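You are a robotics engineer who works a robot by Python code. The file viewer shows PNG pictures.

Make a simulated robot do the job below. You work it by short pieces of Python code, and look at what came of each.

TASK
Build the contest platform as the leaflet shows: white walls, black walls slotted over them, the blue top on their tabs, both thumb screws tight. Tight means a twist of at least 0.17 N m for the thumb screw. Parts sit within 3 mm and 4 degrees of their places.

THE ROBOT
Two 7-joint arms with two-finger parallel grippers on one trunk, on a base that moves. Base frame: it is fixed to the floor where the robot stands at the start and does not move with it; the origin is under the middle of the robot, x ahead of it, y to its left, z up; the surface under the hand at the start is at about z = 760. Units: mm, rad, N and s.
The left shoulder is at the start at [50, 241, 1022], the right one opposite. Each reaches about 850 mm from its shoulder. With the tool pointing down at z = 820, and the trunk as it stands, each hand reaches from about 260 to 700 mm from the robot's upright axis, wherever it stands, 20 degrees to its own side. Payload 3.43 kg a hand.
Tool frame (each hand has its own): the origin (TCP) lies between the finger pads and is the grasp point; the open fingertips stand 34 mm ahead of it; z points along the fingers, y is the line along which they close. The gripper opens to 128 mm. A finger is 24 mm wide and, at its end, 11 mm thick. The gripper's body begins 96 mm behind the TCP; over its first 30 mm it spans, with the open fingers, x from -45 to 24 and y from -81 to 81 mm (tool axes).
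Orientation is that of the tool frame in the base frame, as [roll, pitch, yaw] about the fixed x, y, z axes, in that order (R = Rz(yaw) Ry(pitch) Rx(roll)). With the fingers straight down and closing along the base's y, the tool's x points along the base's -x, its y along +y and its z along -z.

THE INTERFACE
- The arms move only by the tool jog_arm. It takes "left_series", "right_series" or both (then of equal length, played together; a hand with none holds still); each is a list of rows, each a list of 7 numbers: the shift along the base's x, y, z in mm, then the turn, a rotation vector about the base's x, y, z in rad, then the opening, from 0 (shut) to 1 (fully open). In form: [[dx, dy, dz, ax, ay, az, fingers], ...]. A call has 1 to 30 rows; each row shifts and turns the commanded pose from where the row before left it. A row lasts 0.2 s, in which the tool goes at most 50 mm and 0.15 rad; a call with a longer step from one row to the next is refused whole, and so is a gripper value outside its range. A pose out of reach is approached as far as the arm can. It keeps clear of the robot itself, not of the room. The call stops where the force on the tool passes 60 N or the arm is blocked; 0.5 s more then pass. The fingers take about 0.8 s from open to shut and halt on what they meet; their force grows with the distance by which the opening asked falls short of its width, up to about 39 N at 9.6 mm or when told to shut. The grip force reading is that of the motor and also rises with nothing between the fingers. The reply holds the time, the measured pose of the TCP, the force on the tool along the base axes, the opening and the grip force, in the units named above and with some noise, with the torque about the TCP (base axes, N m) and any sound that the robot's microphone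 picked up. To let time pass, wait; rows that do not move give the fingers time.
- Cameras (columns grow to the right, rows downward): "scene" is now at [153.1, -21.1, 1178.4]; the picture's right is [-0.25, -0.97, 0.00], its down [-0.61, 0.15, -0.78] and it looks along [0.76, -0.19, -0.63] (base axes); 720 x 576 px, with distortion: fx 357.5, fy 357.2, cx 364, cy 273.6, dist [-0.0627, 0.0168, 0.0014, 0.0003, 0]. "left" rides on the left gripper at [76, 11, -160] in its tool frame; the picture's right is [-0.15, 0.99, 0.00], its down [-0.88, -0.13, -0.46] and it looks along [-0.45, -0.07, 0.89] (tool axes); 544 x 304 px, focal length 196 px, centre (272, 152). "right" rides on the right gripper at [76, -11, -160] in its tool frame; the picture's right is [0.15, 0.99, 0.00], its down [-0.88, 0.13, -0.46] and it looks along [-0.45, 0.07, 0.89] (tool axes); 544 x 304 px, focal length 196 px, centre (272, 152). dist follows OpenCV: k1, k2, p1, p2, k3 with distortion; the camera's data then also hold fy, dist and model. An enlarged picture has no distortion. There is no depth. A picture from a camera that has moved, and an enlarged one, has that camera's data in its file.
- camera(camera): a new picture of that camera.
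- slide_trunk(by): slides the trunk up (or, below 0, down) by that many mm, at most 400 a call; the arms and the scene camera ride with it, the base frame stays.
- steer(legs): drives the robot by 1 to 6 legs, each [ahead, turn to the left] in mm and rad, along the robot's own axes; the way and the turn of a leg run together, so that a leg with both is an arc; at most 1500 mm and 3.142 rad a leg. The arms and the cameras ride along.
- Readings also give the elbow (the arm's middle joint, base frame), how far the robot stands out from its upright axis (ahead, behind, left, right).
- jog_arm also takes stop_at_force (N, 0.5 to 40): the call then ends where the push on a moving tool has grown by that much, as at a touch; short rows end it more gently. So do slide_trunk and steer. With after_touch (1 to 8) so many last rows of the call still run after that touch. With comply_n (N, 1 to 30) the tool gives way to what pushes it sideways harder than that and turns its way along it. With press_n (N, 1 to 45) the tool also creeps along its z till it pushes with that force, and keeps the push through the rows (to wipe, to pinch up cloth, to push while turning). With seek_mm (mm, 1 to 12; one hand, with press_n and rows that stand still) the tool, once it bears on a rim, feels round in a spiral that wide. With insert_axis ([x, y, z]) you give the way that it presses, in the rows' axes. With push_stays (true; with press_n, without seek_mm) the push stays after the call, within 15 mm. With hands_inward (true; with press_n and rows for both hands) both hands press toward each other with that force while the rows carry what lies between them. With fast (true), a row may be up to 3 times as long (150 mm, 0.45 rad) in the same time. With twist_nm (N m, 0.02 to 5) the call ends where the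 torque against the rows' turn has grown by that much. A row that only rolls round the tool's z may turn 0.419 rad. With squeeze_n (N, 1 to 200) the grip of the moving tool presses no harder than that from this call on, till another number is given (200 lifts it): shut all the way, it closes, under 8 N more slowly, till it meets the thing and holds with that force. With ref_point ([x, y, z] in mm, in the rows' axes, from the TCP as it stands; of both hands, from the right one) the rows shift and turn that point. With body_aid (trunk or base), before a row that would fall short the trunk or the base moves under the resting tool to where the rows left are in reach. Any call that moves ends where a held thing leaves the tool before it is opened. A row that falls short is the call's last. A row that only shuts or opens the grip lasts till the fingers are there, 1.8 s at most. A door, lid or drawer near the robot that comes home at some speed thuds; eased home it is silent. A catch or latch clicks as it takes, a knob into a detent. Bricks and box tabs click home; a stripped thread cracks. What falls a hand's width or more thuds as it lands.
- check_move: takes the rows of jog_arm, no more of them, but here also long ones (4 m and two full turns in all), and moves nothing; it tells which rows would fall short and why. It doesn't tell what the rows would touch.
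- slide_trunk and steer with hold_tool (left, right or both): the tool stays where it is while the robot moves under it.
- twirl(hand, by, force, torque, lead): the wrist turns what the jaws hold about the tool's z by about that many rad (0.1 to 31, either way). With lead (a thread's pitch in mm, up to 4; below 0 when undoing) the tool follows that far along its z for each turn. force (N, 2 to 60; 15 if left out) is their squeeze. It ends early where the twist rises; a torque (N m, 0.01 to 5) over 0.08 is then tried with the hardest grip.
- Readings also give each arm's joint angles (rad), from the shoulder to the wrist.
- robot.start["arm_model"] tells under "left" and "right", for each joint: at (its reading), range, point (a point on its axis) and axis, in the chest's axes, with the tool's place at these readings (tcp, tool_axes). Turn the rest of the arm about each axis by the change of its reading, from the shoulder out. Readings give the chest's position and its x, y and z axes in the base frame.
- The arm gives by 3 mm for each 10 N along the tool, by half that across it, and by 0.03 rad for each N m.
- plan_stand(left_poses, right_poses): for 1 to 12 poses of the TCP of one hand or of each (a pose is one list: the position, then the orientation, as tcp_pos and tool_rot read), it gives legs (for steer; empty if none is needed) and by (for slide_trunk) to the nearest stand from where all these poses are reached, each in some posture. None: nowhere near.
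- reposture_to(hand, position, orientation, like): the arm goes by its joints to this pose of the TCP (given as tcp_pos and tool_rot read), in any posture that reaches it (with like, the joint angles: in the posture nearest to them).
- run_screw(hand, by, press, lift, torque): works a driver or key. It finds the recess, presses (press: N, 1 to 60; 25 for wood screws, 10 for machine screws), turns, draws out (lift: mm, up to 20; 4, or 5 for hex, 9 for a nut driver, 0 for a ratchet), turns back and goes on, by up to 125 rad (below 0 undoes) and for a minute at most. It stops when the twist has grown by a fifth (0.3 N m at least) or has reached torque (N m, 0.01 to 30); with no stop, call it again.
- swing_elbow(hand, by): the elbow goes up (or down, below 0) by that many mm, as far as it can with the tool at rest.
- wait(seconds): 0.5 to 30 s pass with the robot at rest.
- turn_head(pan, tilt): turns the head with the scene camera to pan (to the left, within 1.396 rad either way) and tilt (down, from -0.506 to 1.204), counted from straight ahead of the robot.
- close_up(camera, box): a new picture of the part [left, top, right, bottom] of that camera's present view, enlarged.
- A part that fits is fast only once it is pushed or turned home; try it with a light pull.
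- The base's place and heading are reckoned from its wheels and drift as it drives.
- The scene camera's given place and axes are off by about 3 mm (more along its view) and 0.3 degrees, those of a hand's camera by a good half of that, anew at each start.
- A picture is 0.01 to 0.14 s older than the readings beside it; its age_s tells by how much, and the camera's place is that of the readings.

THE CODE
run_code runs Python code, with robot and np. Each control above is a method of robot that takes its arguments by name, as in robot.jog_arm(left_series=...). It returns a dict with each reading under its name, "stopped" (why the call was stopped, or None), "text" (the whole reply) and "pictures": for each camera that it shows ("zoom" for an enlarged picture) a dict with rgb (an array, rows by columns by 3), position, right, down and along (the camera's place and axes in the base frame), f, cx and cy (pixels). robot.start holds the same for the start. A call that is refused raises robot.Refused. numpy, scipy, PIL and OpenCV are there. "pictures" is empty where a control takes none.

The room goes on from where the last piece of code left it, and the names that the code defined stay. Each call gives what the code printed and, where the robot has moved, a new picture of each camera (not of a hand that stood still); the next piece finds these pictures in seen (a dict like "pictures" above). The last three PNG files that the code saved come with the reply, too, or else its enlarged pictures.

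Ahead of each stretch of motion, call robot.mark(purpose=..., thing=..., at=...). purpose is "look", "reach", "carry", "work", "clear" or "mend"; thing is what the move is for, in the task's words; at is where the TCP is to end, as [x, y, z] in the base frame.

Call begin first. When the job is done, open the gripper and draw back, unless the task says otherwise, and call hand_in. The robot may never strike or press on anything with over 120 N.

Request:
begin()

```text
The code runs in /workdir/runs/start0.
time_s: 0.0
left_tcp_pos: [440.4, 9.8, 1122.5]
left_tool_rot: [3.141, 0.001, -3.141]
left_contact_force: [-0.1, -0.2, 0.2]
left_ft_torque: [0.0, 0.01, -0.02]
left_gripper_width: 128.0
left_finger_force: 0.0
left_joint angles: [2.267, 0.024, -1.536, 0.911, 2.129, -2.011, 1.028]
left_elbow: [288.0, 227.7, 1221.6]
right_tcp_pos: [320.1, -396.6, 1051.2]
right_tool_rot: [-3.141, -0.001, -3.14]
right_contact_force: [0.3, 0.2, 0.2]
right_ft_torque: [0.02, -0.01, -0.02]
right_gripper_width: 128.2
right_finger_force: 0.0
right_joint angles: [-0.007, 2.037, 0.562, 1.813, -0.944, 1.927, -2.644]
right_elbow: [68.2, -515.0, 1171.4]
trunk travel left (down, up): [-193.0, 208.0]
robot x, y, heading: [-0.8, -1.5, 0.001]
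stands out: [487.0, 280.0, 295.0, 584.0]
chest position: [-0.1, -0.4, 1021.7]
chest axes: [[1.0, 0.0, 0.0], [0.0, 1.0, 0.0], [0.0, 0.0, 1.0]]
head pan, tilt: [-0.25, 0.677]
at 0 s; pictures: scene, right, left
```

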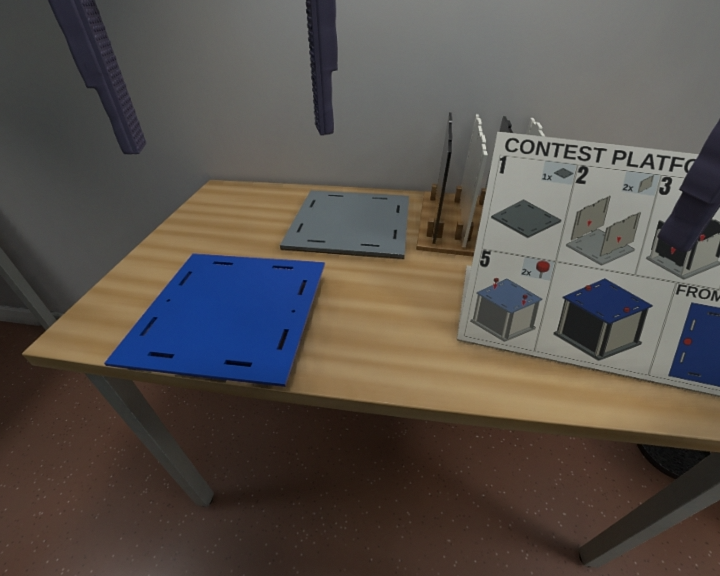

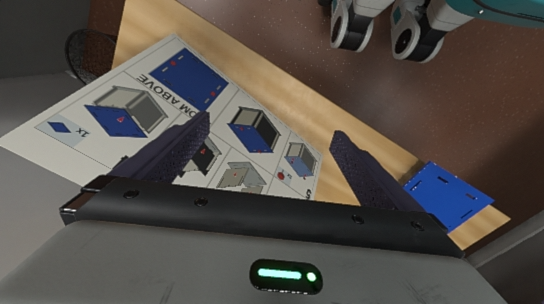

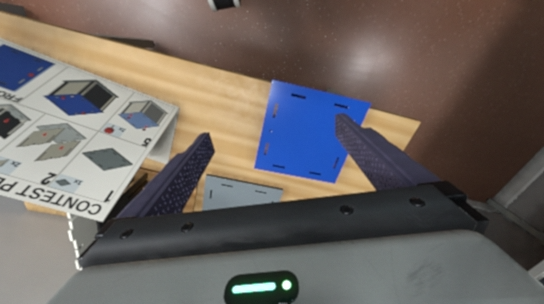

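```python
print(robot.start.keys())
print(robot.start['arm_model'])
for k,v in robot.start['pictures'].items():
    print(k, {a:b for a,b in v.items() if a!='rgb'})
r1=robot.close_up(camera='scene', box=[450,120,720,400])
r2=robot.close_up(camera='scene', box=[400,90,580,270])
r3=robot.close_up(camera='scene', box=[260,160,440,290])
print(r1['text'])
print({a:b for a,b in r1['pictures']['zoom'].items() if a!='rgb'}, r1['pictures']['zoom']['rgb'].shape)
```

```text
dict_keys(['stopped', 'text', 'time_s', 'left_tcp_pos', 'left_tool_rot', 'left_contact_force', 'left_ft_torque', 'left_gripper_width', 'left_finger_force', 'left_joint angles', 'left_elbow', 'right_tcp_pos', 'right_tool_rot', 'right_contact_force', 'right_ft_torque', 'right_gripper_width', 'right_finger_force', 'right_joint angles', 'right_elbow', 'trunk travel left (down, up)', 'robot x, y, heading', 'stands out', 'chest position', 'chest axes', 'head pan, tilt', 'pictures', 'arm_model'])
{'left': {'at': [2.26648, 0.02426, -1.53624, 0.91089, 2.13, -2.0101, 1.028], 'range': [[-1.15192, 2.96706], [-0.40143, 2.56563], [-2.56563, 2.56563], [0.03491, 2.51327], [-2.86234, 2.86234], [-2.00713, 2.00713], [-3.00197, 3.00197]], 'point': [[50.0, 176.7, 0.0], [50.0, 241.1, 0.0], [121.4, 243.4, 59.6], [287.8, 228.7, 199.5], [344.9, 167.0, 250.0], [440.3, 9.0, 336.9], [440.3, 9.0, 281.9]], 'axis': [[0.0, -1.0, 0.0], [-0.6409, 0.0, 0.7676], [-0.7674, -0.0243, -0.6407], [0.6412, -0.0345, -0.7666], [-0.4677, 0.7744, -0.426], [-0.8559, -0.5172, -0.0005], [-0.0009, 0.0005, 1.0]], 'slides': [False, False, False, False, False, False, False], 'tcp': [440.5, 8.9, 100.9], 'tool_axes': [[-1.0, -0.0008, -0.0009], [-0.0008, 1.0, -0.0005], [0.0009, -0.0005, -1.0]]}, 'right': {'at': [-0.00698, 2.03732, 0.562, 1.8127, -0.94475, 1.92719, -2.64435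], 'range': [[-1.15192, 2.96706], [-0.40143, 2.56563], [-2.56563, 2.56563], [0.03491, 2.51327], [-2.86234, 2.86234], [-2.00713, 2.00713], [-3.00197, 3.00197]], 'point': [[50.0, -176.8, 0.0], [50.0, -241.2, 0.0], [50.3, -324.2, 41.8], [68.0, -513.2, 148.8], [151.2, -486.5, 193.3], [319.3, -395.4, 264.4], [319.3, -395.4, 209.4]], 'axis': [[0.0, -1.0, 0.0], [-1.0, 0.0, 0.0069], [0.0031, -0.8931, 0.4498], [-0.5277, 0.3806, 0.7594], [0.824, 0.4467, 0.3487], [-0.4765, 0.8792, -0.0002], [0.0, -0.0003, -1.0]], 'slides': [False, False, False, False, False, False, False], 'tcp': [319.3, -395.5, 28.4], 'tool_axes': [[-1.0, 0.0006, 0.0], [0.0006, 1.0, -0.0003], [0.0, -0.0003, -1.0]]}}
scene {'position': array([ 153.1,  -21.1, 1178.4]), 'right': array([-0.2464, -0.9692,  0.    ]), 'down': array([-0.6074,  0.1544, -0.7793]), 'along': array([ 0.7553, -0.192 , -0.6267]), 'f': 357.5, 'cx': 364.0, 'cy': 273.6, 'fy': 357.2, 'dist': array([-0.0627,  0.0168,  0.0014,  0.0003,  0.    ]), 'model': 'radial', 'age_s': 0.128}
right {'position': array([ 243.3, -405.5, 1211. ]), 'right': array([-0.1465,  0.9892, -0.0018]), 'down': array([0.8795, 0.1311, 0.4575]), 'along': array([ 0.4527,  0.0654, -0.8892]), 'f': 196.3, 'cx': 272.0, 'cy': 152.0, 'age_s': 0.131}
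left {'position': array([ 364.4,   19.6, 1282.5]), 'right': array([1.464e-01, 9.892e-01, 8.000e-04]), 'down': array([ 0.8797, -0.1304,  0.4573]), 'along': array([ 0.4524, -0.0662, -0.8894]), 'f': 196.3, 'cx': 272.0, 'cy': 152.0, 'age_s': 0.132}
1.96 times; it has an f, cx and cy of its own
{'position': array([ 153.1,  -21.1, 1178.4]), 'right': array([-0.2464, -0.9692,  0.    ]), 'down': array([-0.6074,  0.1544, -0.7793]), 'along': array([ 0.7553, -0.192 , -0.6267]), 'f': 699.5, 'cx': -67.2, 'cy': 319.2, 'age_s': 0.128} (579, 720, 3)
at 0 s; pictures: 002_zoom.png, 003_zoom.png, 004_zoom.png
```

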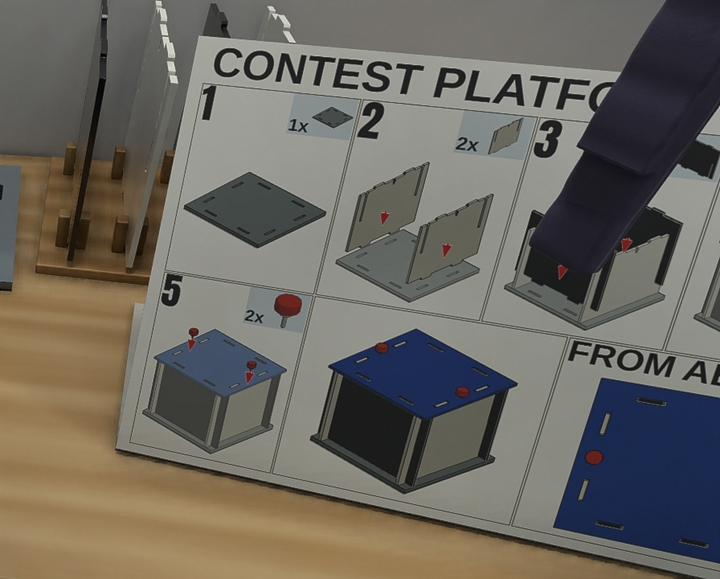

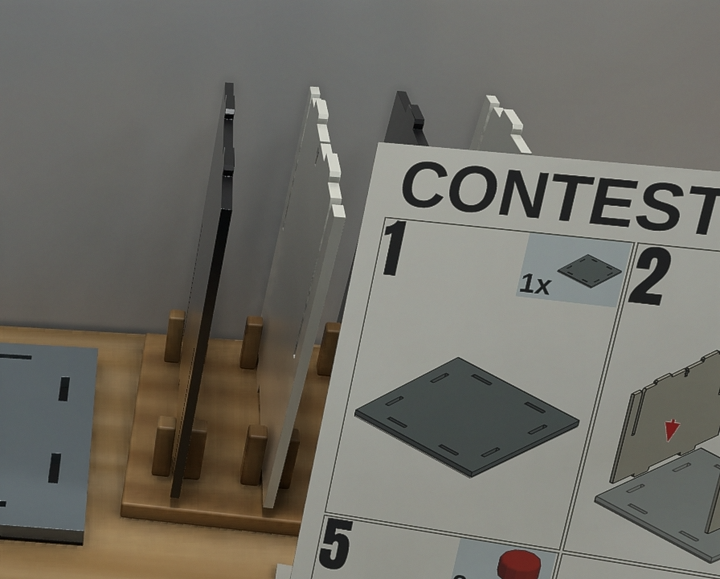

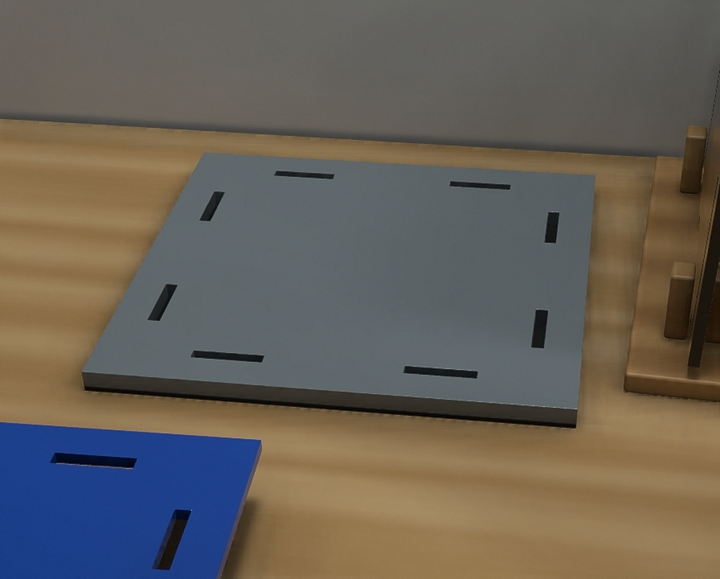

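```python
r1=robot.close_up(camera='right', box=[0,20,340,210])
r2=robot.close_up(camera='scene', box=[90,230,340,410])
r3=robot.close_up(camera='left', box=[0,30,280,290])
```

```text
at 0 s; pictures: 005_zoom.png, 006_zoom.png, 007_zoom.png
```

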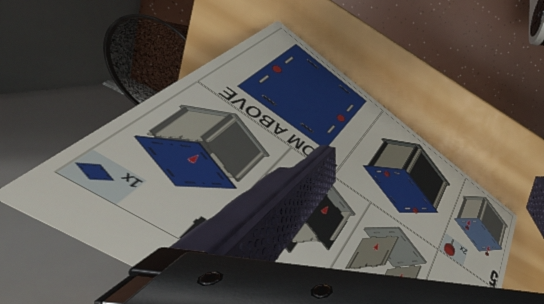

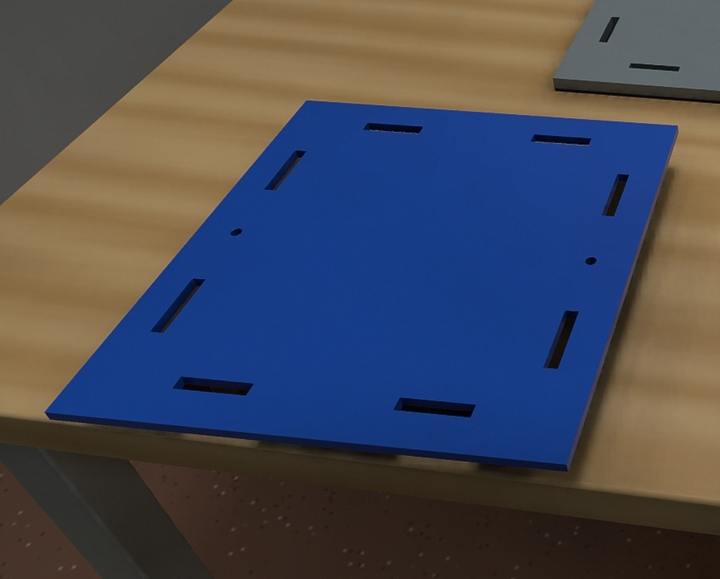

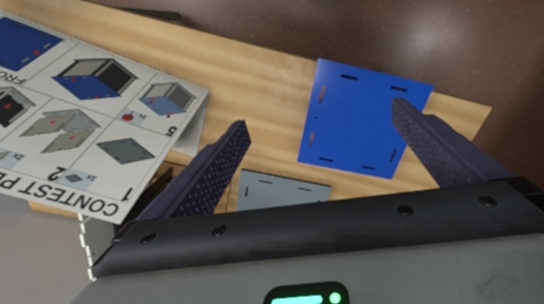

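```python
import cv2
from PIL import Image
from scipy.spatial.transform import Rotation as Rot
np.set_printoptions(precision=3, suppress=True, linewidth=150)
def ray(p,u,v):
    if 'dist' in p:
        K=np.array([[p['f'],0,p['cx']],[0,p.get('fy',p['f']),p['cy']],[0,0,1]])
        xy=cv2.undistortPoints(np.array([[[u,v]]],float),K,np.array(p['dist'],float))[0,0]
    else:
        xy=[(u-p['cx'])/p['f'],(v-p['cy'])/p['f']]
    d=p['along']+xy[0]*p['right']+xy[1]*p['down']
    return np.array(p['position'],float), d/np.linalg.norm(d)
def onz(p,u,v,z):
    o,d=ray(p,u,v); return o+d*(z-o[2])/d[2]
def onplane(p,u,v,p0,n):
    o,d=ray(p,u,v); return o+d*np.dot(np.array(p0)-o,n)/np.dot(d,n)
def proj(p,X):
    X=np.atleast_2d(np.array(X,float))-p['position']
    x=X@p['right']/(X@p['along']); y=X@p['down']/(X@p['along'])
    if 'dist' in p:
        k1,k2,p1,p2,k3=p['dist']; r2=x*x+y*y; s=1+k1*r2+k2*r2*r2+k3*r2**3
        x,y=x*s+2*p1*x*y+p2*(r2+2*x*x), y*s+p1*(r2+2*y*y)+2*p2*x*y
    return np.stack([p['cx']+p['f']*x,p['cy']+p.get('fy',p['f'])*y],1)
def tri(obs):
    A=np.zeros((3,3));b=np.zeros(3)
    for p,u,v in obs:
        o,d=ray(p,u,v);M=np.eye(3)-np.outer(d,d);A+=M;b+=M@o
    X=np.linalg.solve(A,b)
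    return X,[np.linalg.norm(proj(p,X)[0]-[u,v]) for p,u,v in obs]
S0=robot.start['pictures']['scene'];L0=robot.start['pictures']['left'];R0=robot.start['pictures']['right']
for n,(u,v) in dict(tFL=(23,354),tBL=(209,180),tFR=(719,437),tB=(420,191),gFL=(281,249),gFR=(404,258),gBL=(311,194),gBR=(408,199),rackFL=(416,250),leafL=(458,341),leafR=(719,394),bFL=(106,363),bFR=(286,383),bBL=(193,254),bBR=(324,262)).items():
    print(n,onz(S0,u,v,760))
print(tri([(S0,23,354),(L0,420,121),(R0,511,218)]))
print(tri([(S0,106,363),(L0,371,101),(R0,495,200)]))
print(tri([(S0,286,383),(L0,273,80),(R0,430,161)]))
print(tri([(S0,193,254),(L0,335,182)]))
print(tri([(S0,324,262),(L0,255,168)]))
print('leaf TL',tri([(S0,498,132),(L0,103,222)]))
print('leaf BL',tri([(S0,458,340),(L0,180,105)]))
```

```text
tFL [597.287 400.136 760.   ]
tBL [1178.174  172.862  760.   ]
tFR [ 239.037 -494.323  760.   ]
tB [ 958.838 -378.545  760.   ]
gFL [777.531  -4.119 760.   ]
gFR [ 685.63  -238.056  760.   ]
gBL [1012.145  -97.132  760.   ]
gBR [ 922.956 -331.976  760.   ]
rackFL [ 705.747 -270.956  760.   ]
leafL [ 463.712 -247.46   760.   ]
leafR [ 284.654 -554.681  760.   ]
bFL [548.755 267.466 760.   ]
bFR [453.276  12.11  760.   ]
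bBL [805.356 172.52  760.   ]
bBR [711.56  -82.652 760.   ]
(array([593.671, 398.377, 761.277]), [np.float64(1.1445113019795787), np.float64(0.38508300175430793), np.float64(0.7801153400288275)])
(array([508.323, 240.574, 800.273]), [np.float64(1.954351987769949), np.float64(1.2624201933338026), np.float64(0.7570069305500213)])
(array([424.908,  11.062, 795.263]), [np.float64(2.6321928847314644), np.float64(1.0367704068617776), np.float64(0.9173537172885216)])
(array([732.983, 152.572, 806.364]), [np.float64(0.8785379704841163), np.float64(0.5116506956992425)])
(array([651.943, -73.908, 804.073]), [np.float64(1.2969952734911177), np.float64(0.7712871540498518)])
leaf TL (array([ 589.147, -320.328, 1027.792]), [np.float64(1.048903438319783), np.float64(0.9466514823136741)])
leaf BL (array([ 451.991, -235.759,  777.142]), [np.float64(1.9961549346421337), np.float64(1.1884806665506156)])
at 0 s; pictures: none, as the robot has not moved
```

```python
r1=robot.close_up(camera='scene', box=[555,165,665,275])
r2=robot.close_up(camera='scene', box=[545,265,665,365])
r3=robot.close_up(camera='scene', box=[630,190,720,290])
```

```text
at 0 s; pictures: 008_zoom.png, 009_zoom.png, 010_zoom.png
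```

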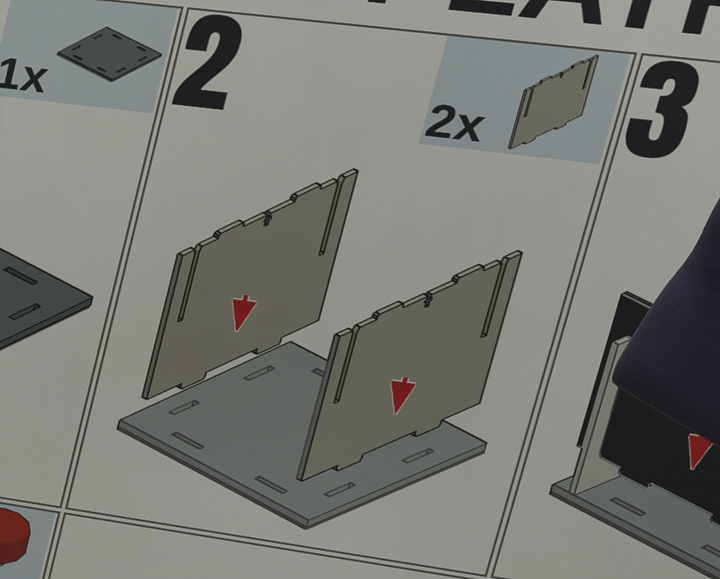

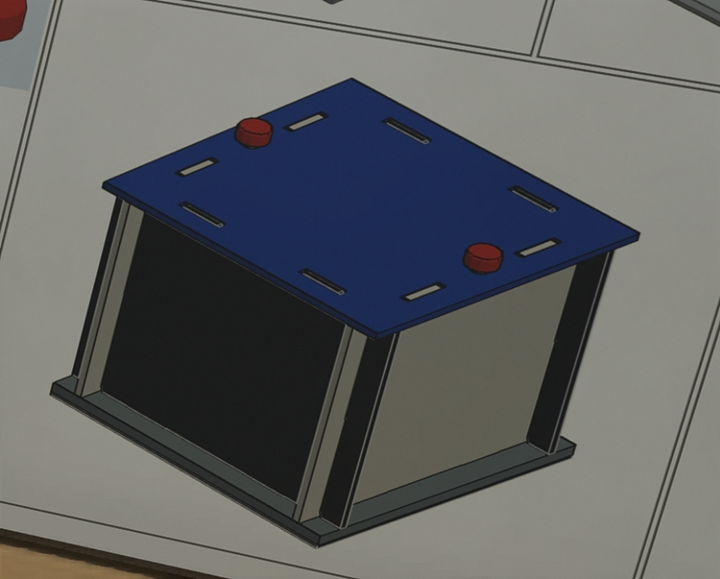

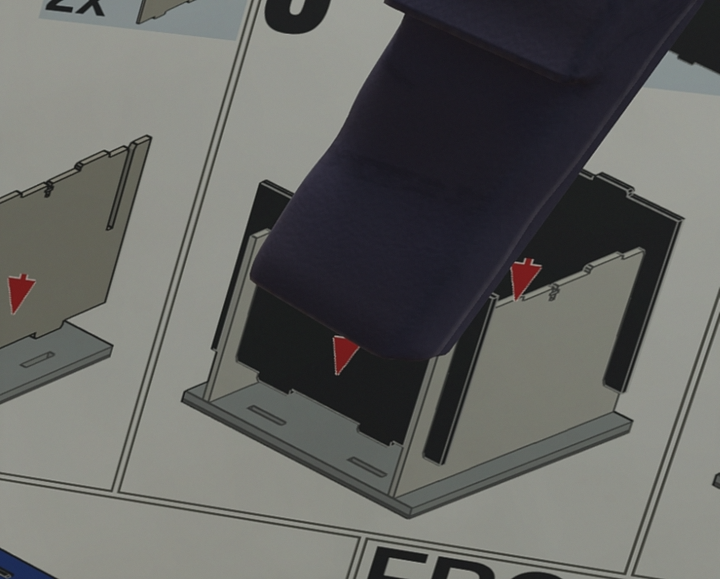

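```python
def zoom(cam,box):
    return robot.close_up(camera=cam, box=[int(b) for b in box])['pictures']['zoom']
def rectify(p,o,ax,ay,w,h,s=2.0):
    # picture col -> ax, row -> ay ; o = 3D point at top-left ; s px per mm
    cs,rs=np.meshgrid(np.arange(int(w*s))/s,np.arange(int(h*s))/s)
    X=np.array(o)[None]+cs.reshape(-1,1)*np.array(ax)[None]+rs.reshape(-1,1)*np.array(ay)[None]
    uv=proj(p,X).astype(np.float32).reshape(cs.shape+(2,))
    return cv2.remap(np.ascontiguousarray(p['rgb']),uv[...,0],uv[...,1],cv2.INTER_CUBIC)
def save(n,a): Image.fromarray(a).save(n)
G0=zoom('scene',[272,170,416,285]); B0=zoom('scene',[95,230,335,410]); K0=zoom('scene',[400,100,560,260])
th=-0.36
U=np.array([np.cos(th),np.sin(th),0]);V=np.array([-np.sin(th),np.cos(th),0]);Z=np.array([0,0,1.])
save('a.png',rectify(G0,U*980+V*300+Z*772,-V,-U,320,320,2.5))
save('b.png',rectify(B0,U*670+V*440+Z*803,-V,-U,320,320,2.5))
save('c.png',G0['rgb'])
```

```text
at 0 s; pictures: a.png, b.png, c.png
```

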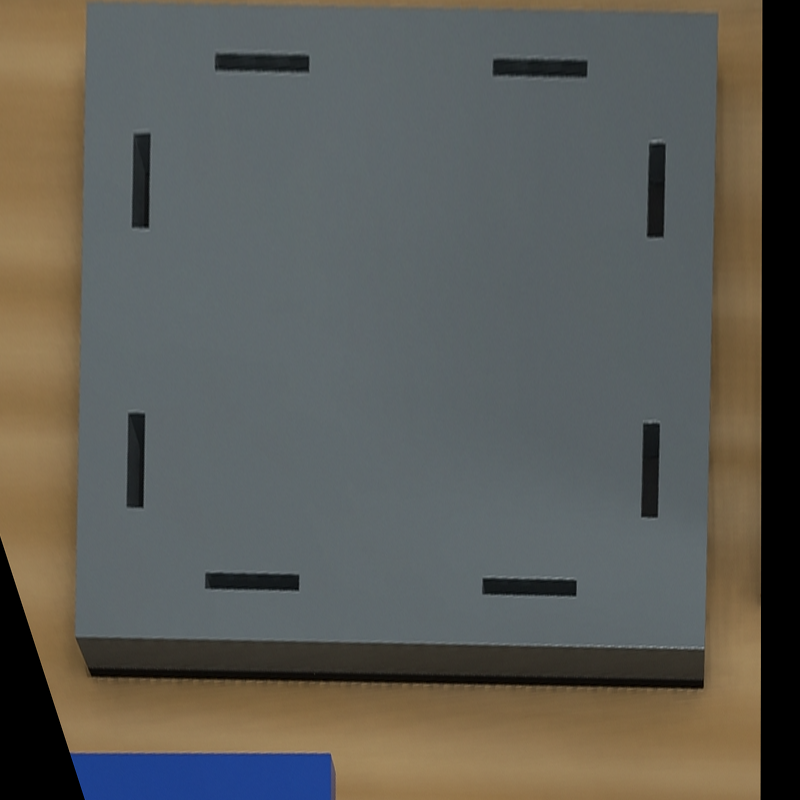

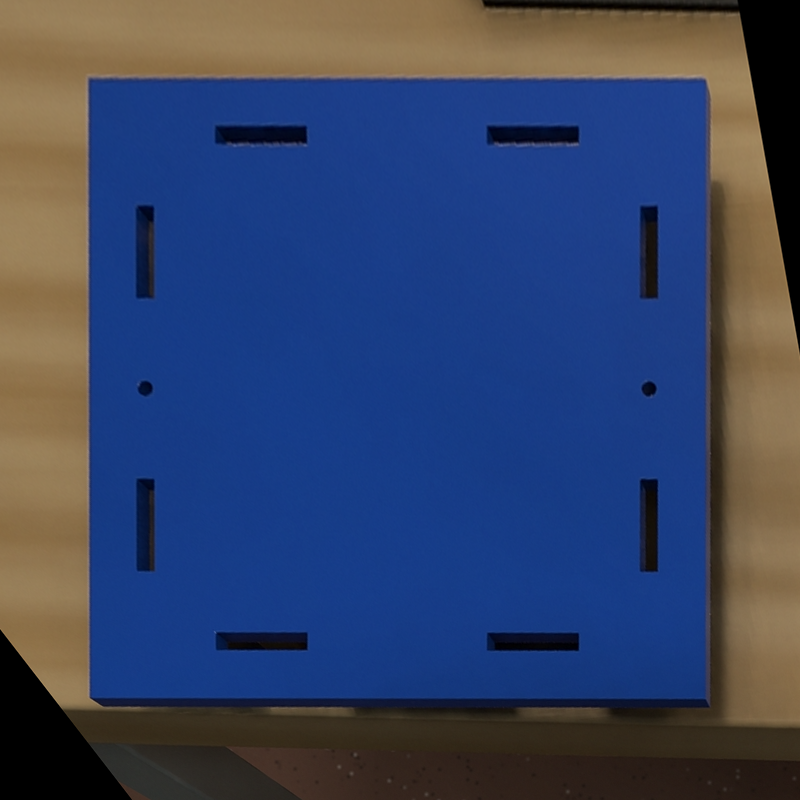

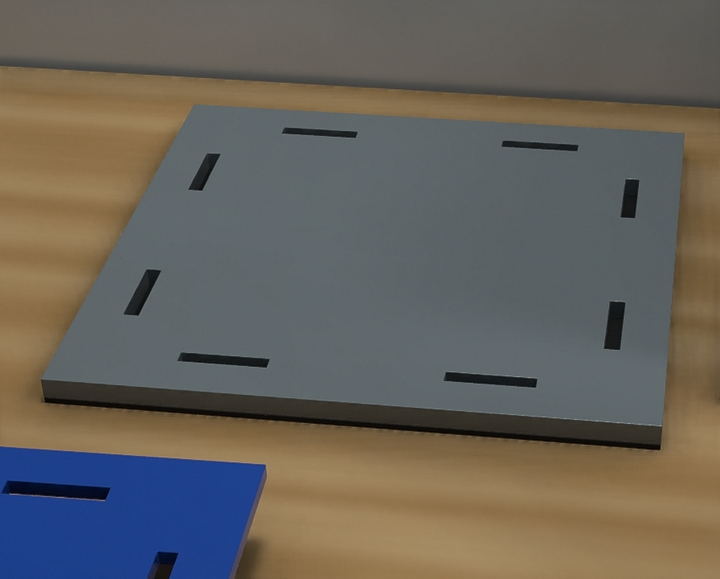

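```python
print(onz(R0,352,50,0),onz(R0,415,60,0),onz(R0,470,18,300),onz(R0,540,27,300), onz(L0,225,8,0))
a=zoom('right',[300,0,544,136]); b=zoom('left',[340,60,544,260]); c=zoom('scene',[0,150,240,400])
def pose(p,R): return list(map(float,p))+list(map(float,Rot.from_matrix(R).as_euler('xyz')))
def Rtool(zdir,ydir):
    z=np.array(zdir,float);z/=np.linalg.norm(z);y=np.array(ydir,float);y-=z*(y@z);y/=np.linalg.norm(y);return np.stack([np.cross(y,z),y,z],1)
GC=U*(980-326/2.5)+V*(300-396/2.5)
print(GC)
print(robot.plan_stand(left_poses=[pose(GC+U*103+Z*1060,Rtool(-Z,U)),pose(GC+U*103+Z*930,Rtool(-Z,U)),pose(GC-V*250+Z*950,Rtool(-Z,V))])['text'])
```

```text
[174.566  24.511   0.   ] [170.726 388.624   0.   ] [ 19.63  331.643 300.   ] [  6.607 620.586 300.   ] [ 125.735 -197.511    0.   ]
[ 845.02  -166.769    0.   ]
legs: [[0.0, 0.321], [237.2, 0.0], [0.0, -1.892]]
by: 200.0
at 0 s; pictures: scene, 014_zoom.png, 015_zoom.png, 016_zoom.png
```

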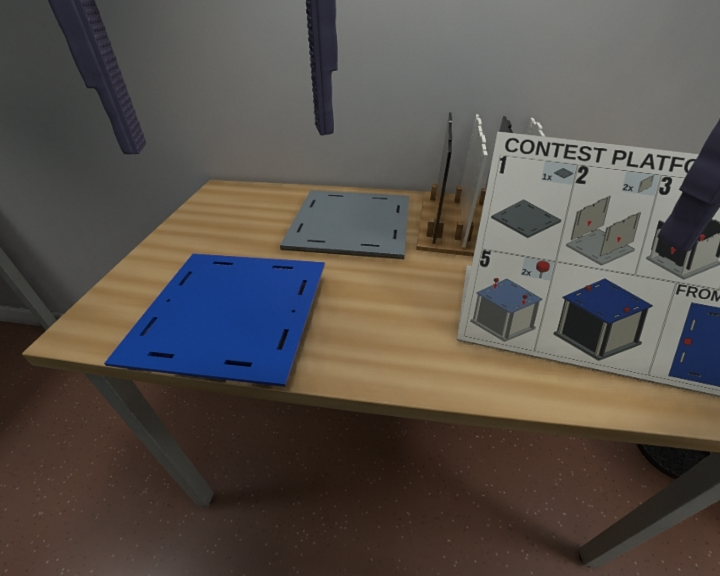

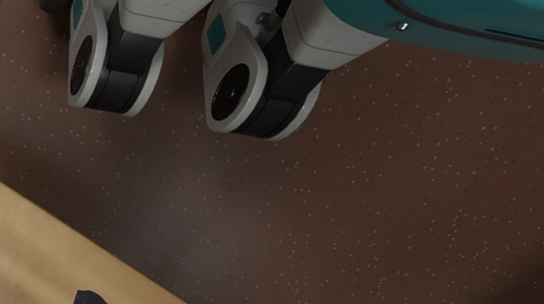

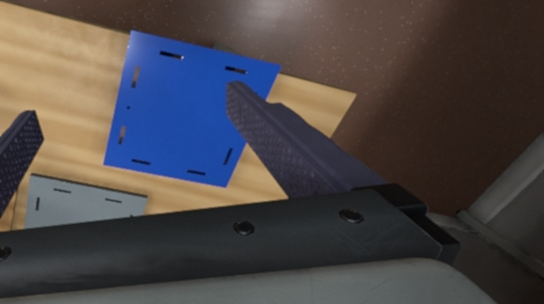

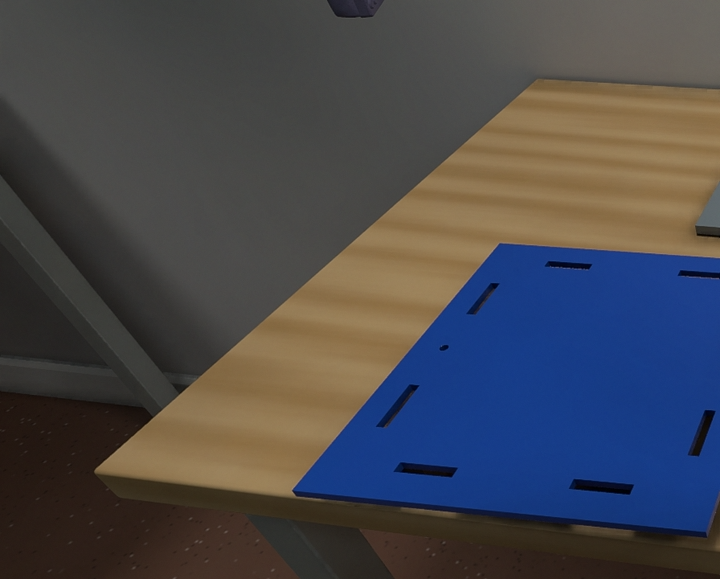

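```python
K0a=zoom('scene',[435,100,555,196]); K0b=zoom('scene',[405,170,525,266])
robot.mark(purpose='reach',thing='white wall',at=[440,10,1322])
r=robot.slide_trunk(by=200)
print(r['text'])
```

```text
time_s: 3.0
left_tcp_pos: [440.9, 8.4, 1321.7]
left_tool_rot: [3.141, 0.0, -3.141]
left_contact_force: [0.3, -0.1, -0.4]
left_ft_torque: [0.0, -0.01, -0.01]
left_gripper_width: 128.0
left_finger_force: 0.0
left_joint angles: [2.265, 0.024, -1.534, 0.913, 2.129, -2.011, 1.03]
left_elbow: [288.2, 227.8, 1421.9]
right_tcp_pos: [319.2, -396.2, 1249.8]
right_tool_rot: [-3.141, -0.001, -3.14]
right_contact_force: [0.4, 0.2, -0.6]
right_ft_torque: [0.0, 0.02, 0.02]
right_gripper_width: 128.2
right_finger_force: 0.1
right_joint angles: [-0.005, 2.037, 0.56, 1.813, -0.946, 1.927, -2.644]
right_elbow: [69.2, -514.5, 1371.9]
trunk travel left (down, up): [-393.0, 8.0]
robot x, y, heading: [-0.8, -1.5, 0.001]
stands out: [487.0, 280.0, 295.0, 585.0]
chest position: [0.5, -0.4, 1221.9]
chest axes: [[1.0, 0.0, -0.0001], [0.0, 1.0, 0.0], [0.0001, 0.0, 1.0]]
head pan, tilt: [-0.25, 0.677]
at 3 s; pictures: scene, right, left, 019_zoom.png, 020_zoom.png
```

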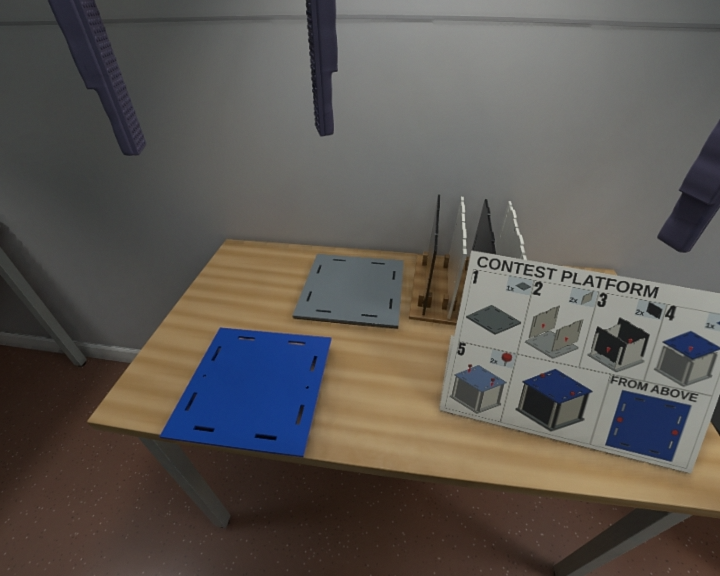

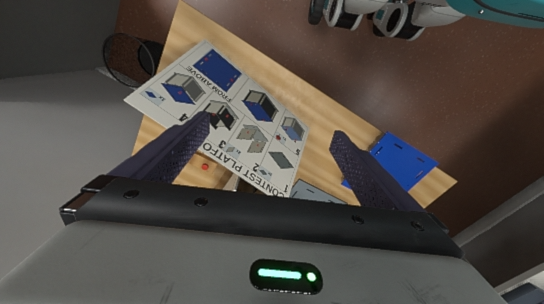

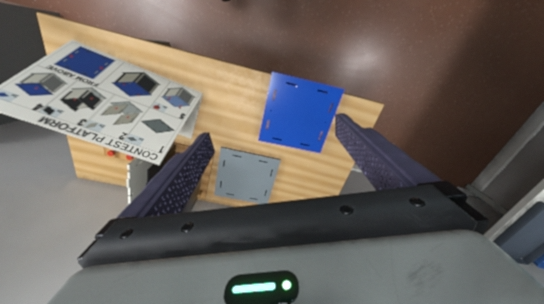

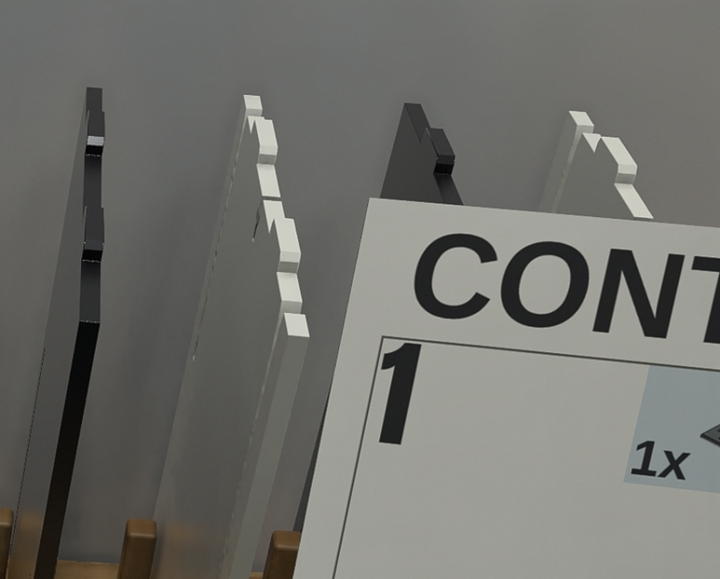

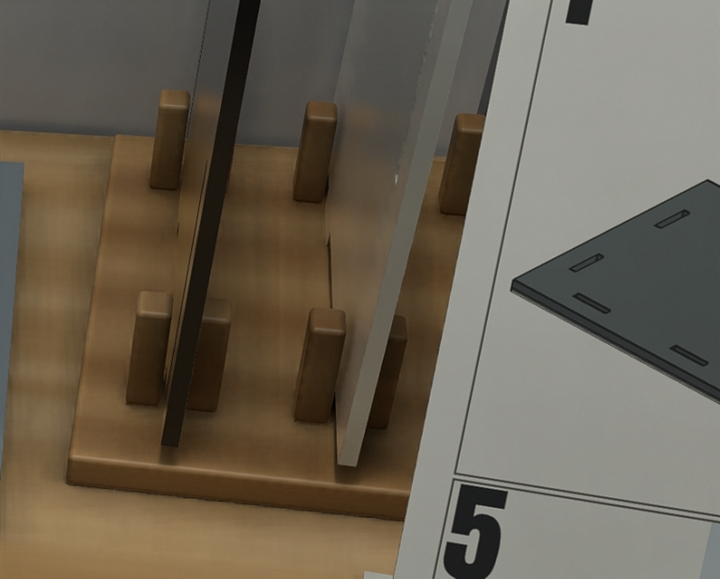

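```python
S1=seen['scene'];L1=seen['left'];R1=seen['right']
G1=zoom('scene',[288,240,412,340]); B1=zoom('scene',[155,318,340,466])
K1b=zoom('scene',[400,240,520,336])
K1a=zoom('scene',[420,185,540,281]); L1z=zoom('left',[60,120,180,190]); R1z=zoom('right',[160,130,280,200])
```

```text
at 3 s; pictures: 026_zoom.png, 027_zoom.png, 028_zoom.png
```

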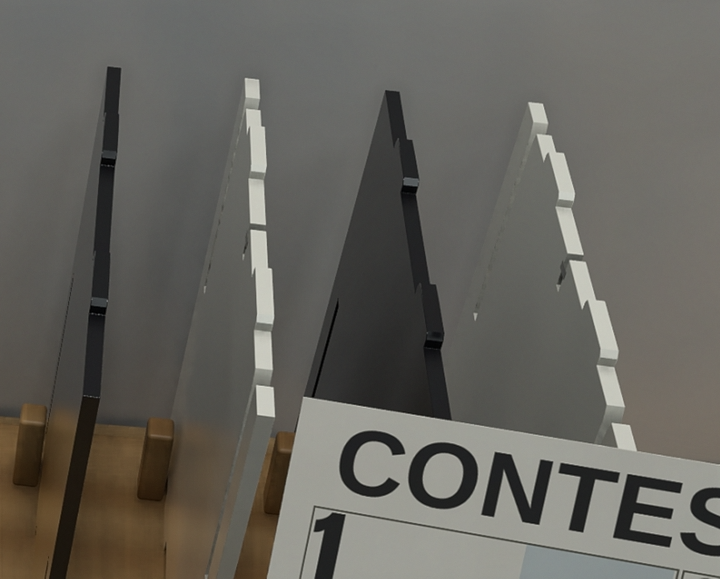

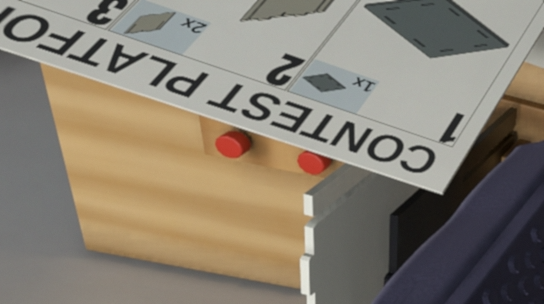

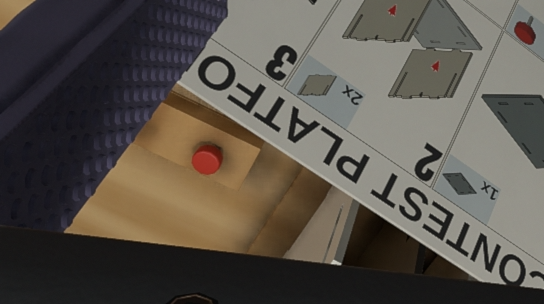

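```python
a=zoom('scene',[580,290,720,400]); b=zoom('scene',[590,370,715,470]); save('a.png',a['rgb']);save('b.png',b['rgb']);save('c.png',K1b['rgb'])
```

```text
at 3 s; pictures: a.png, b.png, c.png
```

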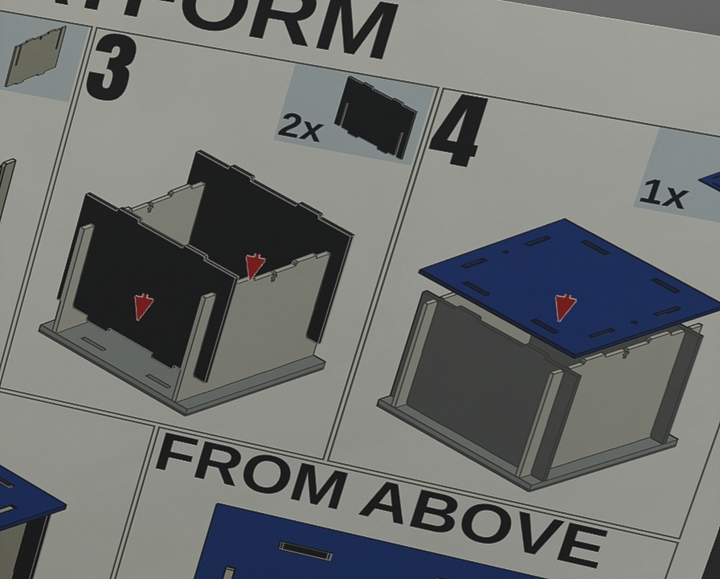

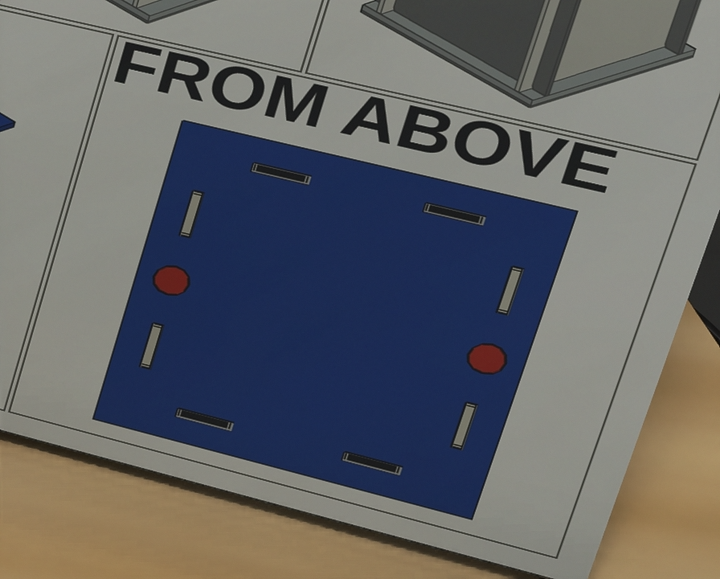

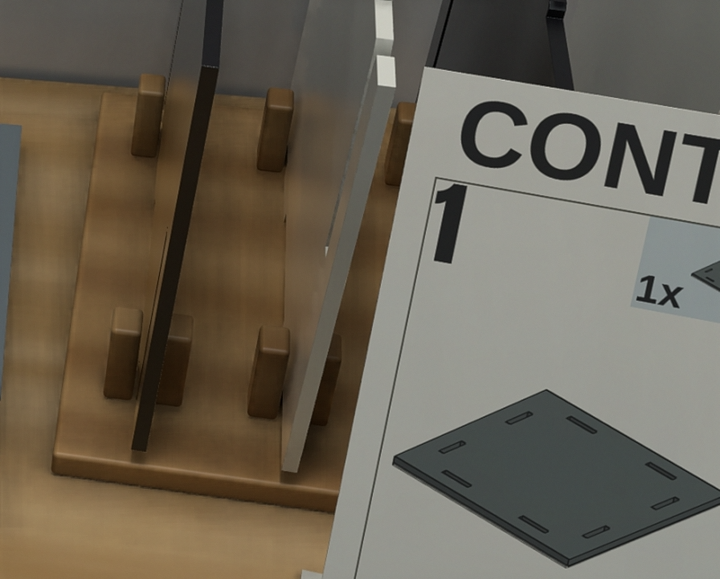

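```python
th=-0.378
U=np.array([np.cos(th),np.sin(th),0]);V=np.array([-np.sin(th),np.cos(th),0])
def T(X): return np.array([X@U,X@V,X[2]])
def W(u,v,z): return U*u+V*v+Z*z
for n,a,b in [('b1 far',(94,88),(114,67.5)),('b1 near',(89.5,321.5),(91.5,396.5)),('w1 far',(251.5,95.5),(252,78.5)),('w1 near',(298,336.5),(265.5,416.5)),('w1 nearL',(287,336),(257,416)),('w1 nearR',(309,337),(274,417)),('b2 far',(412,103.5),(393,91.5)),('w2 far',(577,111.5),(535,102.5)),('leaf',(370,198),(303,397))]:
    X,e=tri([(K0a,*a),(K1a,*b)]);print(n,T(X),np.array(e))
for n,a,b in [('b1 bot',(170,445.5),(139,449.5)),('w1 bot',(347,464.5),(290,471)),('rack bot',(67,484),(53,473)),('rack top',(69,456),(54,452)),('peg top',(326,330),(271,347))]:
    X,e=tri([(K0b,*a),(K1b,*b)]);print(n,T(X),np.array(e))
X,e=tri([(L1z,312,163),(R1z,206,162)]);print('screw1',T(X),e, T(onz(L1z,232,146,X[2])))
print('leaf TR',[ (T(x),e) for x,e in [tri([(R1,123,99),(R0,0,146)])]])
print('table',T(onz(S1,88,421,760)),T(onz(S1,226,239,760)),T(onz(S1,700,508,760)),T(onz(L1,37,12,760)),T(onz(L1,76,176,760)))
print('legs',T(onz(S1,222,527,0)),T(onz(S1,560,575,0)),'wall',T(onz(S1,120,362,0)),'shelf',T(onz(S1,82,366,0)))
print('knee',tri([(R0,412,61),(R1,399,37)]),tri([(R0,350,51),(R1,345,27)]))
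save('a.png',np.hstack([rectify(p,W(990,310,772),-V,-U,300,300,2.) for p in (G0,G1)]))
save('b.png',np.hstack([rectify(p,W(670,460,796),-V,-U,300,300,2.) for p in (B0,B1)]))
c=zoom('right',[300,0,544,136]);save('c.png',c['rgb'])
```

```text
b1 far [996.281 -45.344 969.425] [0.303 0.403]
b1 near [747.501 -29.428 968.18 ] [0.503 0.546]
w1 far [ 993.52  -103.566  969.355] [0.263 0.34 ]
w1 near [743.405 -87.27  968.055] [0.288 0.332]
w1 nearL [743.323 -84.336 968.075] [0.72  0.687]
w1 nearR [743.48  -90.2   968.037] [0.147 0.122]
b2 far [ 988.011 -161.298  969.834] [0.857 0.825]
w2 far [ 985.868 -219.465  969.583] [0.199 0.139]
leaf [ 667.308  -80.76  1028.51 ] [0.141 0.117]
b1 bot [749.227 -24.693 782.82 ] [0.247 0.346]
w1 bot [744.443 -82.672 783.448] [0.652 0.633]
rack bot [752.868   7.63  761.563] [0.853 0.859]
rack top [753.653   8.054 772.68 ] [0.635 0.676]
peg top [785.778 -74.164 809.848] [1.006 0.806]
screw1 [ 822.058 -312.604  799.21 ] [np.float64(0.1985624905414), np.float64(0.15491005514243608)] [ 819.97  -381.127  799.21 ]
leaf TR [(array([ 592.515, -492.883, 1025.923]), [np.float64(2.5797315775478245), np.float64(5.376906589999437)])]
table [409.542 592.595 760.   ] [1030.537  593.128  760.   ] [ 400.18  -461.723  760.   ] [ 387.798 -563.511  760.   ] [1000.552 -575.805  760.   ]
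legs [453.696 553.566   0.   ] [ 462.436 -529.841    0.   ] wall [1026.054 1336.01     0.   ] shelf [ 976.835 1507.793    0.   ]
knee (array([ 192.75 , -119.051,  820.633]), [np.float64(30.816851846900324), np.float64(20.342814988797706)]) (array([ 226.897, -366.499, 1181.216]), [np.float64(313.7417412988166), np.float64(34.435021646484834)])
at 3 s; pictures: a.png, b.png, c.png
```

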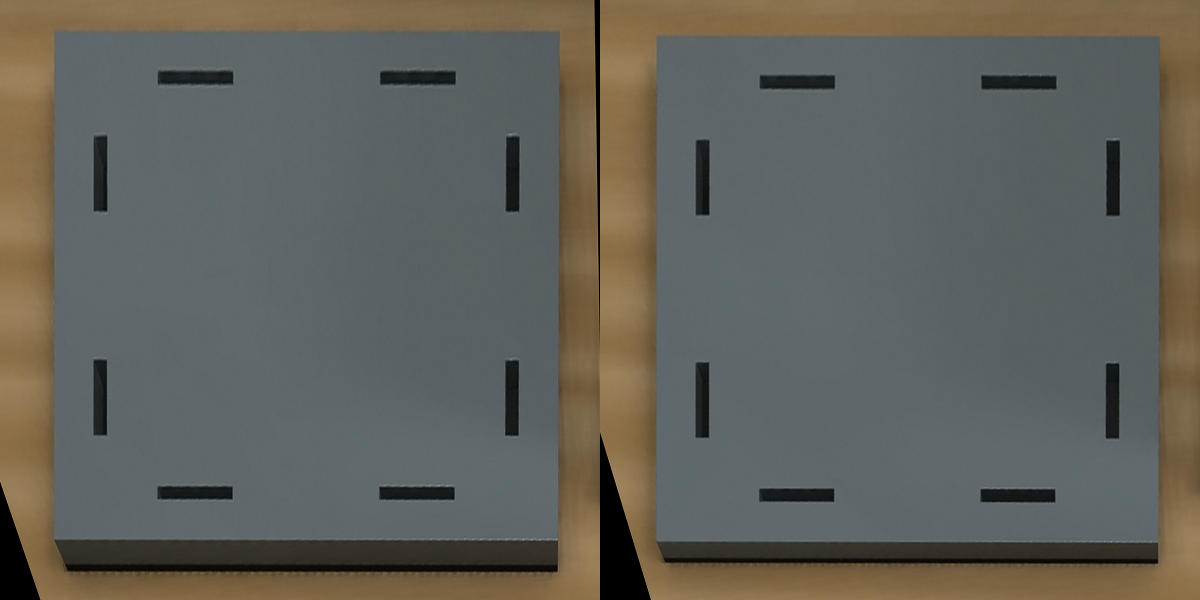

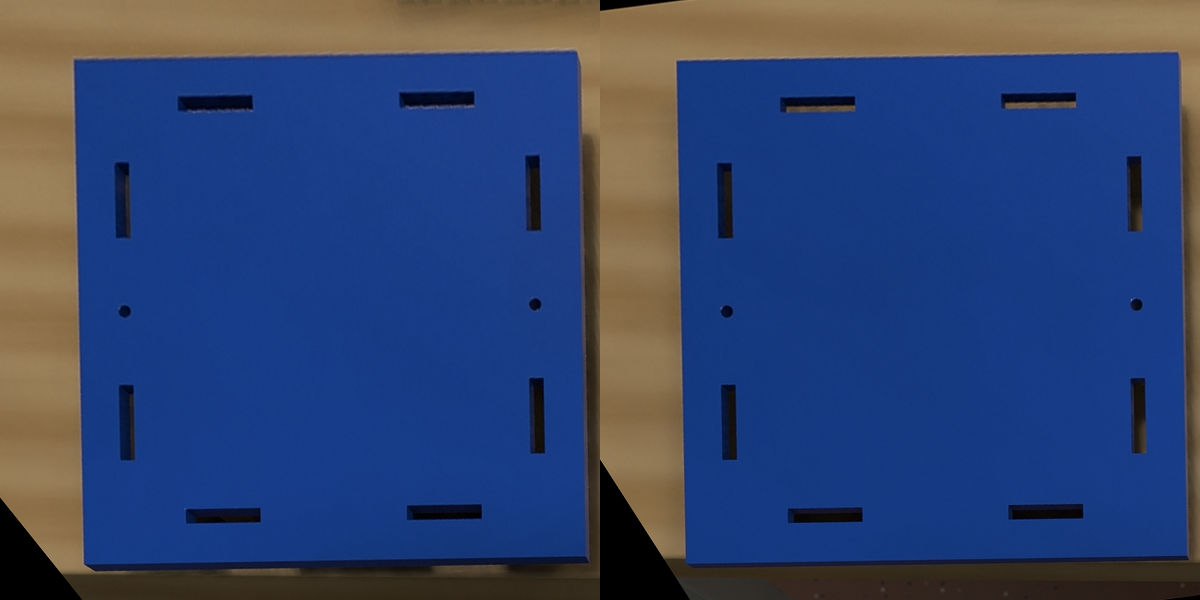

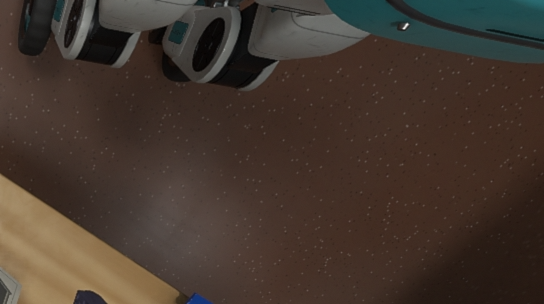

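```python
for n,(u,v) in dict(kneeR_out=(75,32),kneeL_in=(210,48),kneeRfront=(100,65),kneeLfront=(235,88),kneeRin=(135,50),kneeLout=(272,70),thighL=(365,38),thighR=(190,8),wheel=(32,55),chest=(480,55),chest2=(340,22)).items():
    o,d=ray(c,u,v); print(n,[ (o+d*(y-o[1])/d[1]).round() for y in (-200,-150,-100,-50,50,100,150,200)])
AM=robot.start['arm_model']
def fk(side,q,full=False):
    m=AM[side];R=np.eye(3);t=np.zeros(3);pts=[];axs=[]
    for i in range(7):
        a=np.array(m['axis'][i]);a=a/np.linalg.norm(a);p=np.array(m['point'][i])
        pts.append(R@p+t);axs.append(R@a)
        Ri=Rot.from_rotvec(a*(q[i]-m['at'][i])).as_matrix()
        t=R@(p-Ri@p)+t;R=R@Ri
    P=R@np.array(m['tcp'])+t;Rt=R@np.array(m['tool_axes']).T
    return (P,Rt,np.array(pts),np.array(axs)) if full else (P,Rt)
print(fk('left',np.zeros(7),True)); print(fk('right',np.zeros(7),True))
d=zoom('left',[120,0,360,134]);save('d.png',d['rgb'])
```

```text
kneeR_out [array([  89., -200.,  536.]), array([  52., -150.,  324.]), array([  15., -100.,  113.]), array([-23., -50., -99.]), array([ -97.,   50., -523.]), array([-135.,  100., -734.]), array([-172.,  150., -946.]), array([ -209.,   200., -1158.])]
kneeL_in [array([ 165., -200.,  996.]), array([ 146., -150.,  896.]), array([ 127., -100.,  796.]), array([108., -50., 696.]), array([ 70.,  50., 495.]), array([ 51., 100., 395.]), array([ 32., 150., 295.]), array([ 13., 200., 195.])]
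kneeRfront [array([ 152., -200.,  721.]), array([ 130., -150.,  554.]), array([ 108., -100.,  387.]), array([ 86., -50., 220.]), array([  42.,   50., -114.]), array([  20.,  100., -281.]), array([  -2.,  150., -448.]), array([ -24.,  200., -615.])]
kneeLfront [array([ 195., -200., 1052.]), array([ 184., -150.,  965.]), array([ 172., -100.,  878.]), array([161., -50., 791.]), array([138.,  50., 618.]), array([126., 100., 531.]), array([115., 150., 445.]), array([103., 200., 358.])]
kneeRin [array([ 148., -200.,  834.]), array([ 125., -150.,  694.]), array([ 102., -100.,  554.]), array([ 79., -50., 415.]), array([ 33.,  50., 136.]), array([ 10., 100.,  -4.]), array([ -13.,  150., -143.]), array([ -37.,  200., -283.])]
kneeLout [array([ 187., -200., 1084.]), array([ 173., -150., 1005.]), array([ 160., -100.,  927.]), array([146., -50., 848.]), array([119.,  50., 690.]), array([105., 100., 611.]), array([ 92., 150., 532.]), array([ 78., 200., 454.])]
thighL [array([ 178., -200., 1146.]), array([ 162., -150., 1082.]), array([ 147., -100., 1019.]), array([131., -50., 955.]), array([ 99.,  50., 827.]), array([ 84., 100., 763.]), array([ 68., 150., 699.]), array([ 52., 200., 636.])]
thighR [array([ 128., -200.,  937.]), array([ 101., -150.,  822.]), array([  73., -100.,  707.]), array([ 45., -50., 593.]), array([-11.,  50., 363.]), array([-38., 100., 249.]), array([-66., 150., 134.]), array([-94., 200.,  20.])]
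wheel [array([  82., -200.,  157.]), array([  43., -150., -147.]), array([   4., -100., -451.]), array([ -35.,  -50., -754.]), array([ -114.,    50., -1362.]), array([ -153.,   100., -1666.]), array([ -192.,   150., -1969.]), array([ -231.,   200., -2273.])]
chest [array([ 192., -200., 1207.]), array([ 179., -150., 1158.]), array([ 167., -100., 1109.]), array([ 154.,  -50., 1060.]), array([129.,  50., 961.]), array([117., 100., 912.]), array([105., 150., 863.]), array([ 92., 200., 814.])]
chest2 [array([ 168., -200., 1124.]), array([ 150., -150., 1055.]), array([ 132., -100.,  986.]), array([113., -50., 916.]), array([ 77.,  50., 778.]), array([ 59., 100., 709.]), array([ 41., 150., 640.]), array([ 22., 200., 570.])]
(array([  49.932,  241.165, -846.012]), array([[-1., -0.,  0.],
       [-0.,  1.,  0.],
       [-0.,  0., -1.]]), array([[  50.   ,  176.7  ,    0.   ],
       [  50.   ,  241.1  ,    0.   ],
       [  49.989,  241.143,  -93.034],
       [  69.976,  241.209, -310.008],
       [  49.948,  241.191, -406.01 ],
       [  49.929,  241.184, -610.012],
       [  49.883,  241.16 , -665.012]]), array([[ 0., -1.,  0.],
       [ 1.,  0.,  0.],
       [ 0., -0.,  1.],
       [-0., -1., -0.],
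       [ 0., -0.,  1.],
       [ 0., -1., -0.],
       [-0., -0.,  1.]]))
(array([  50.097, -241.252, -845.902]), array([[-1.,  0., -0.],
       [ 0.,  1.,  0.],
       [ 0.,  0., -1.]]), array([[  50.   , -176.8  ,    0.   ],
       [  50.   , -241.2  ,    0.   ],
       [  50.019, -241.202,  -92.932],
       [  70.066, -241.188, -309.914],
       [  50.067, -241.239, -405.911],
       [  50.11 , -241.214, -609.902],
       [  50.101, -241.223, -664.902]]), array([[ 0., -1.,  0.],
       [-1.,  0., -0.],
       [ 0., -0., -1.],
       [-0., -1.,  0.],
       [ 0., -0., -1.],
       [-0., -1., -0.],
       [-0.,  0., -1.]]))
at 3 s; pictures: d.png
```

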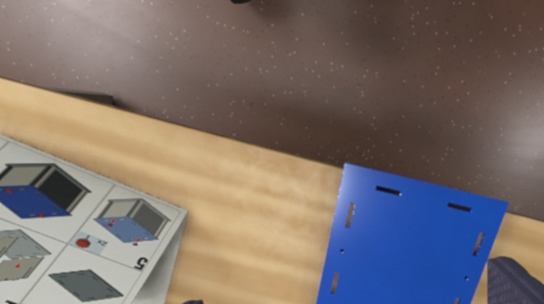

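```python
c2=zoom('right',[300,0,480,60]);save('a.png',cv2.resize((255*(c2['rgb']/255.)**0.6).astype(np.uint8),None,fx=2,fy=2,interpolation=cv2.INTER_CUBIC))
ims=[]
for z in (760,700):
    im=rectify(c,[300,350,z],[0,-1,0],[-1,0,0],700,400,1.2)
    im=(255*(im/255.)**0.6).astype(np.uint8)
    for y in range(-300,301,100): cv2.line(im,(int((350-y)*1.2),0),(int((350-y)*1.2),480),(255,255,0),1)
    for x in range(0,301,100): cv2.line(im,(0,int((300-x)*1.2)),(840,int((300-x)*1.2)),(255,255,0),1)
    ims.append(im)
save('b.png',np.vstack(ims))
e=zoom('scene',[80,400,330,576]);save('c.png',(255*(e['rgb']/255.)**0.6).astype(np.uint8))
```

```text
at 3 s; pictures: a.png, b.png, c.png
```

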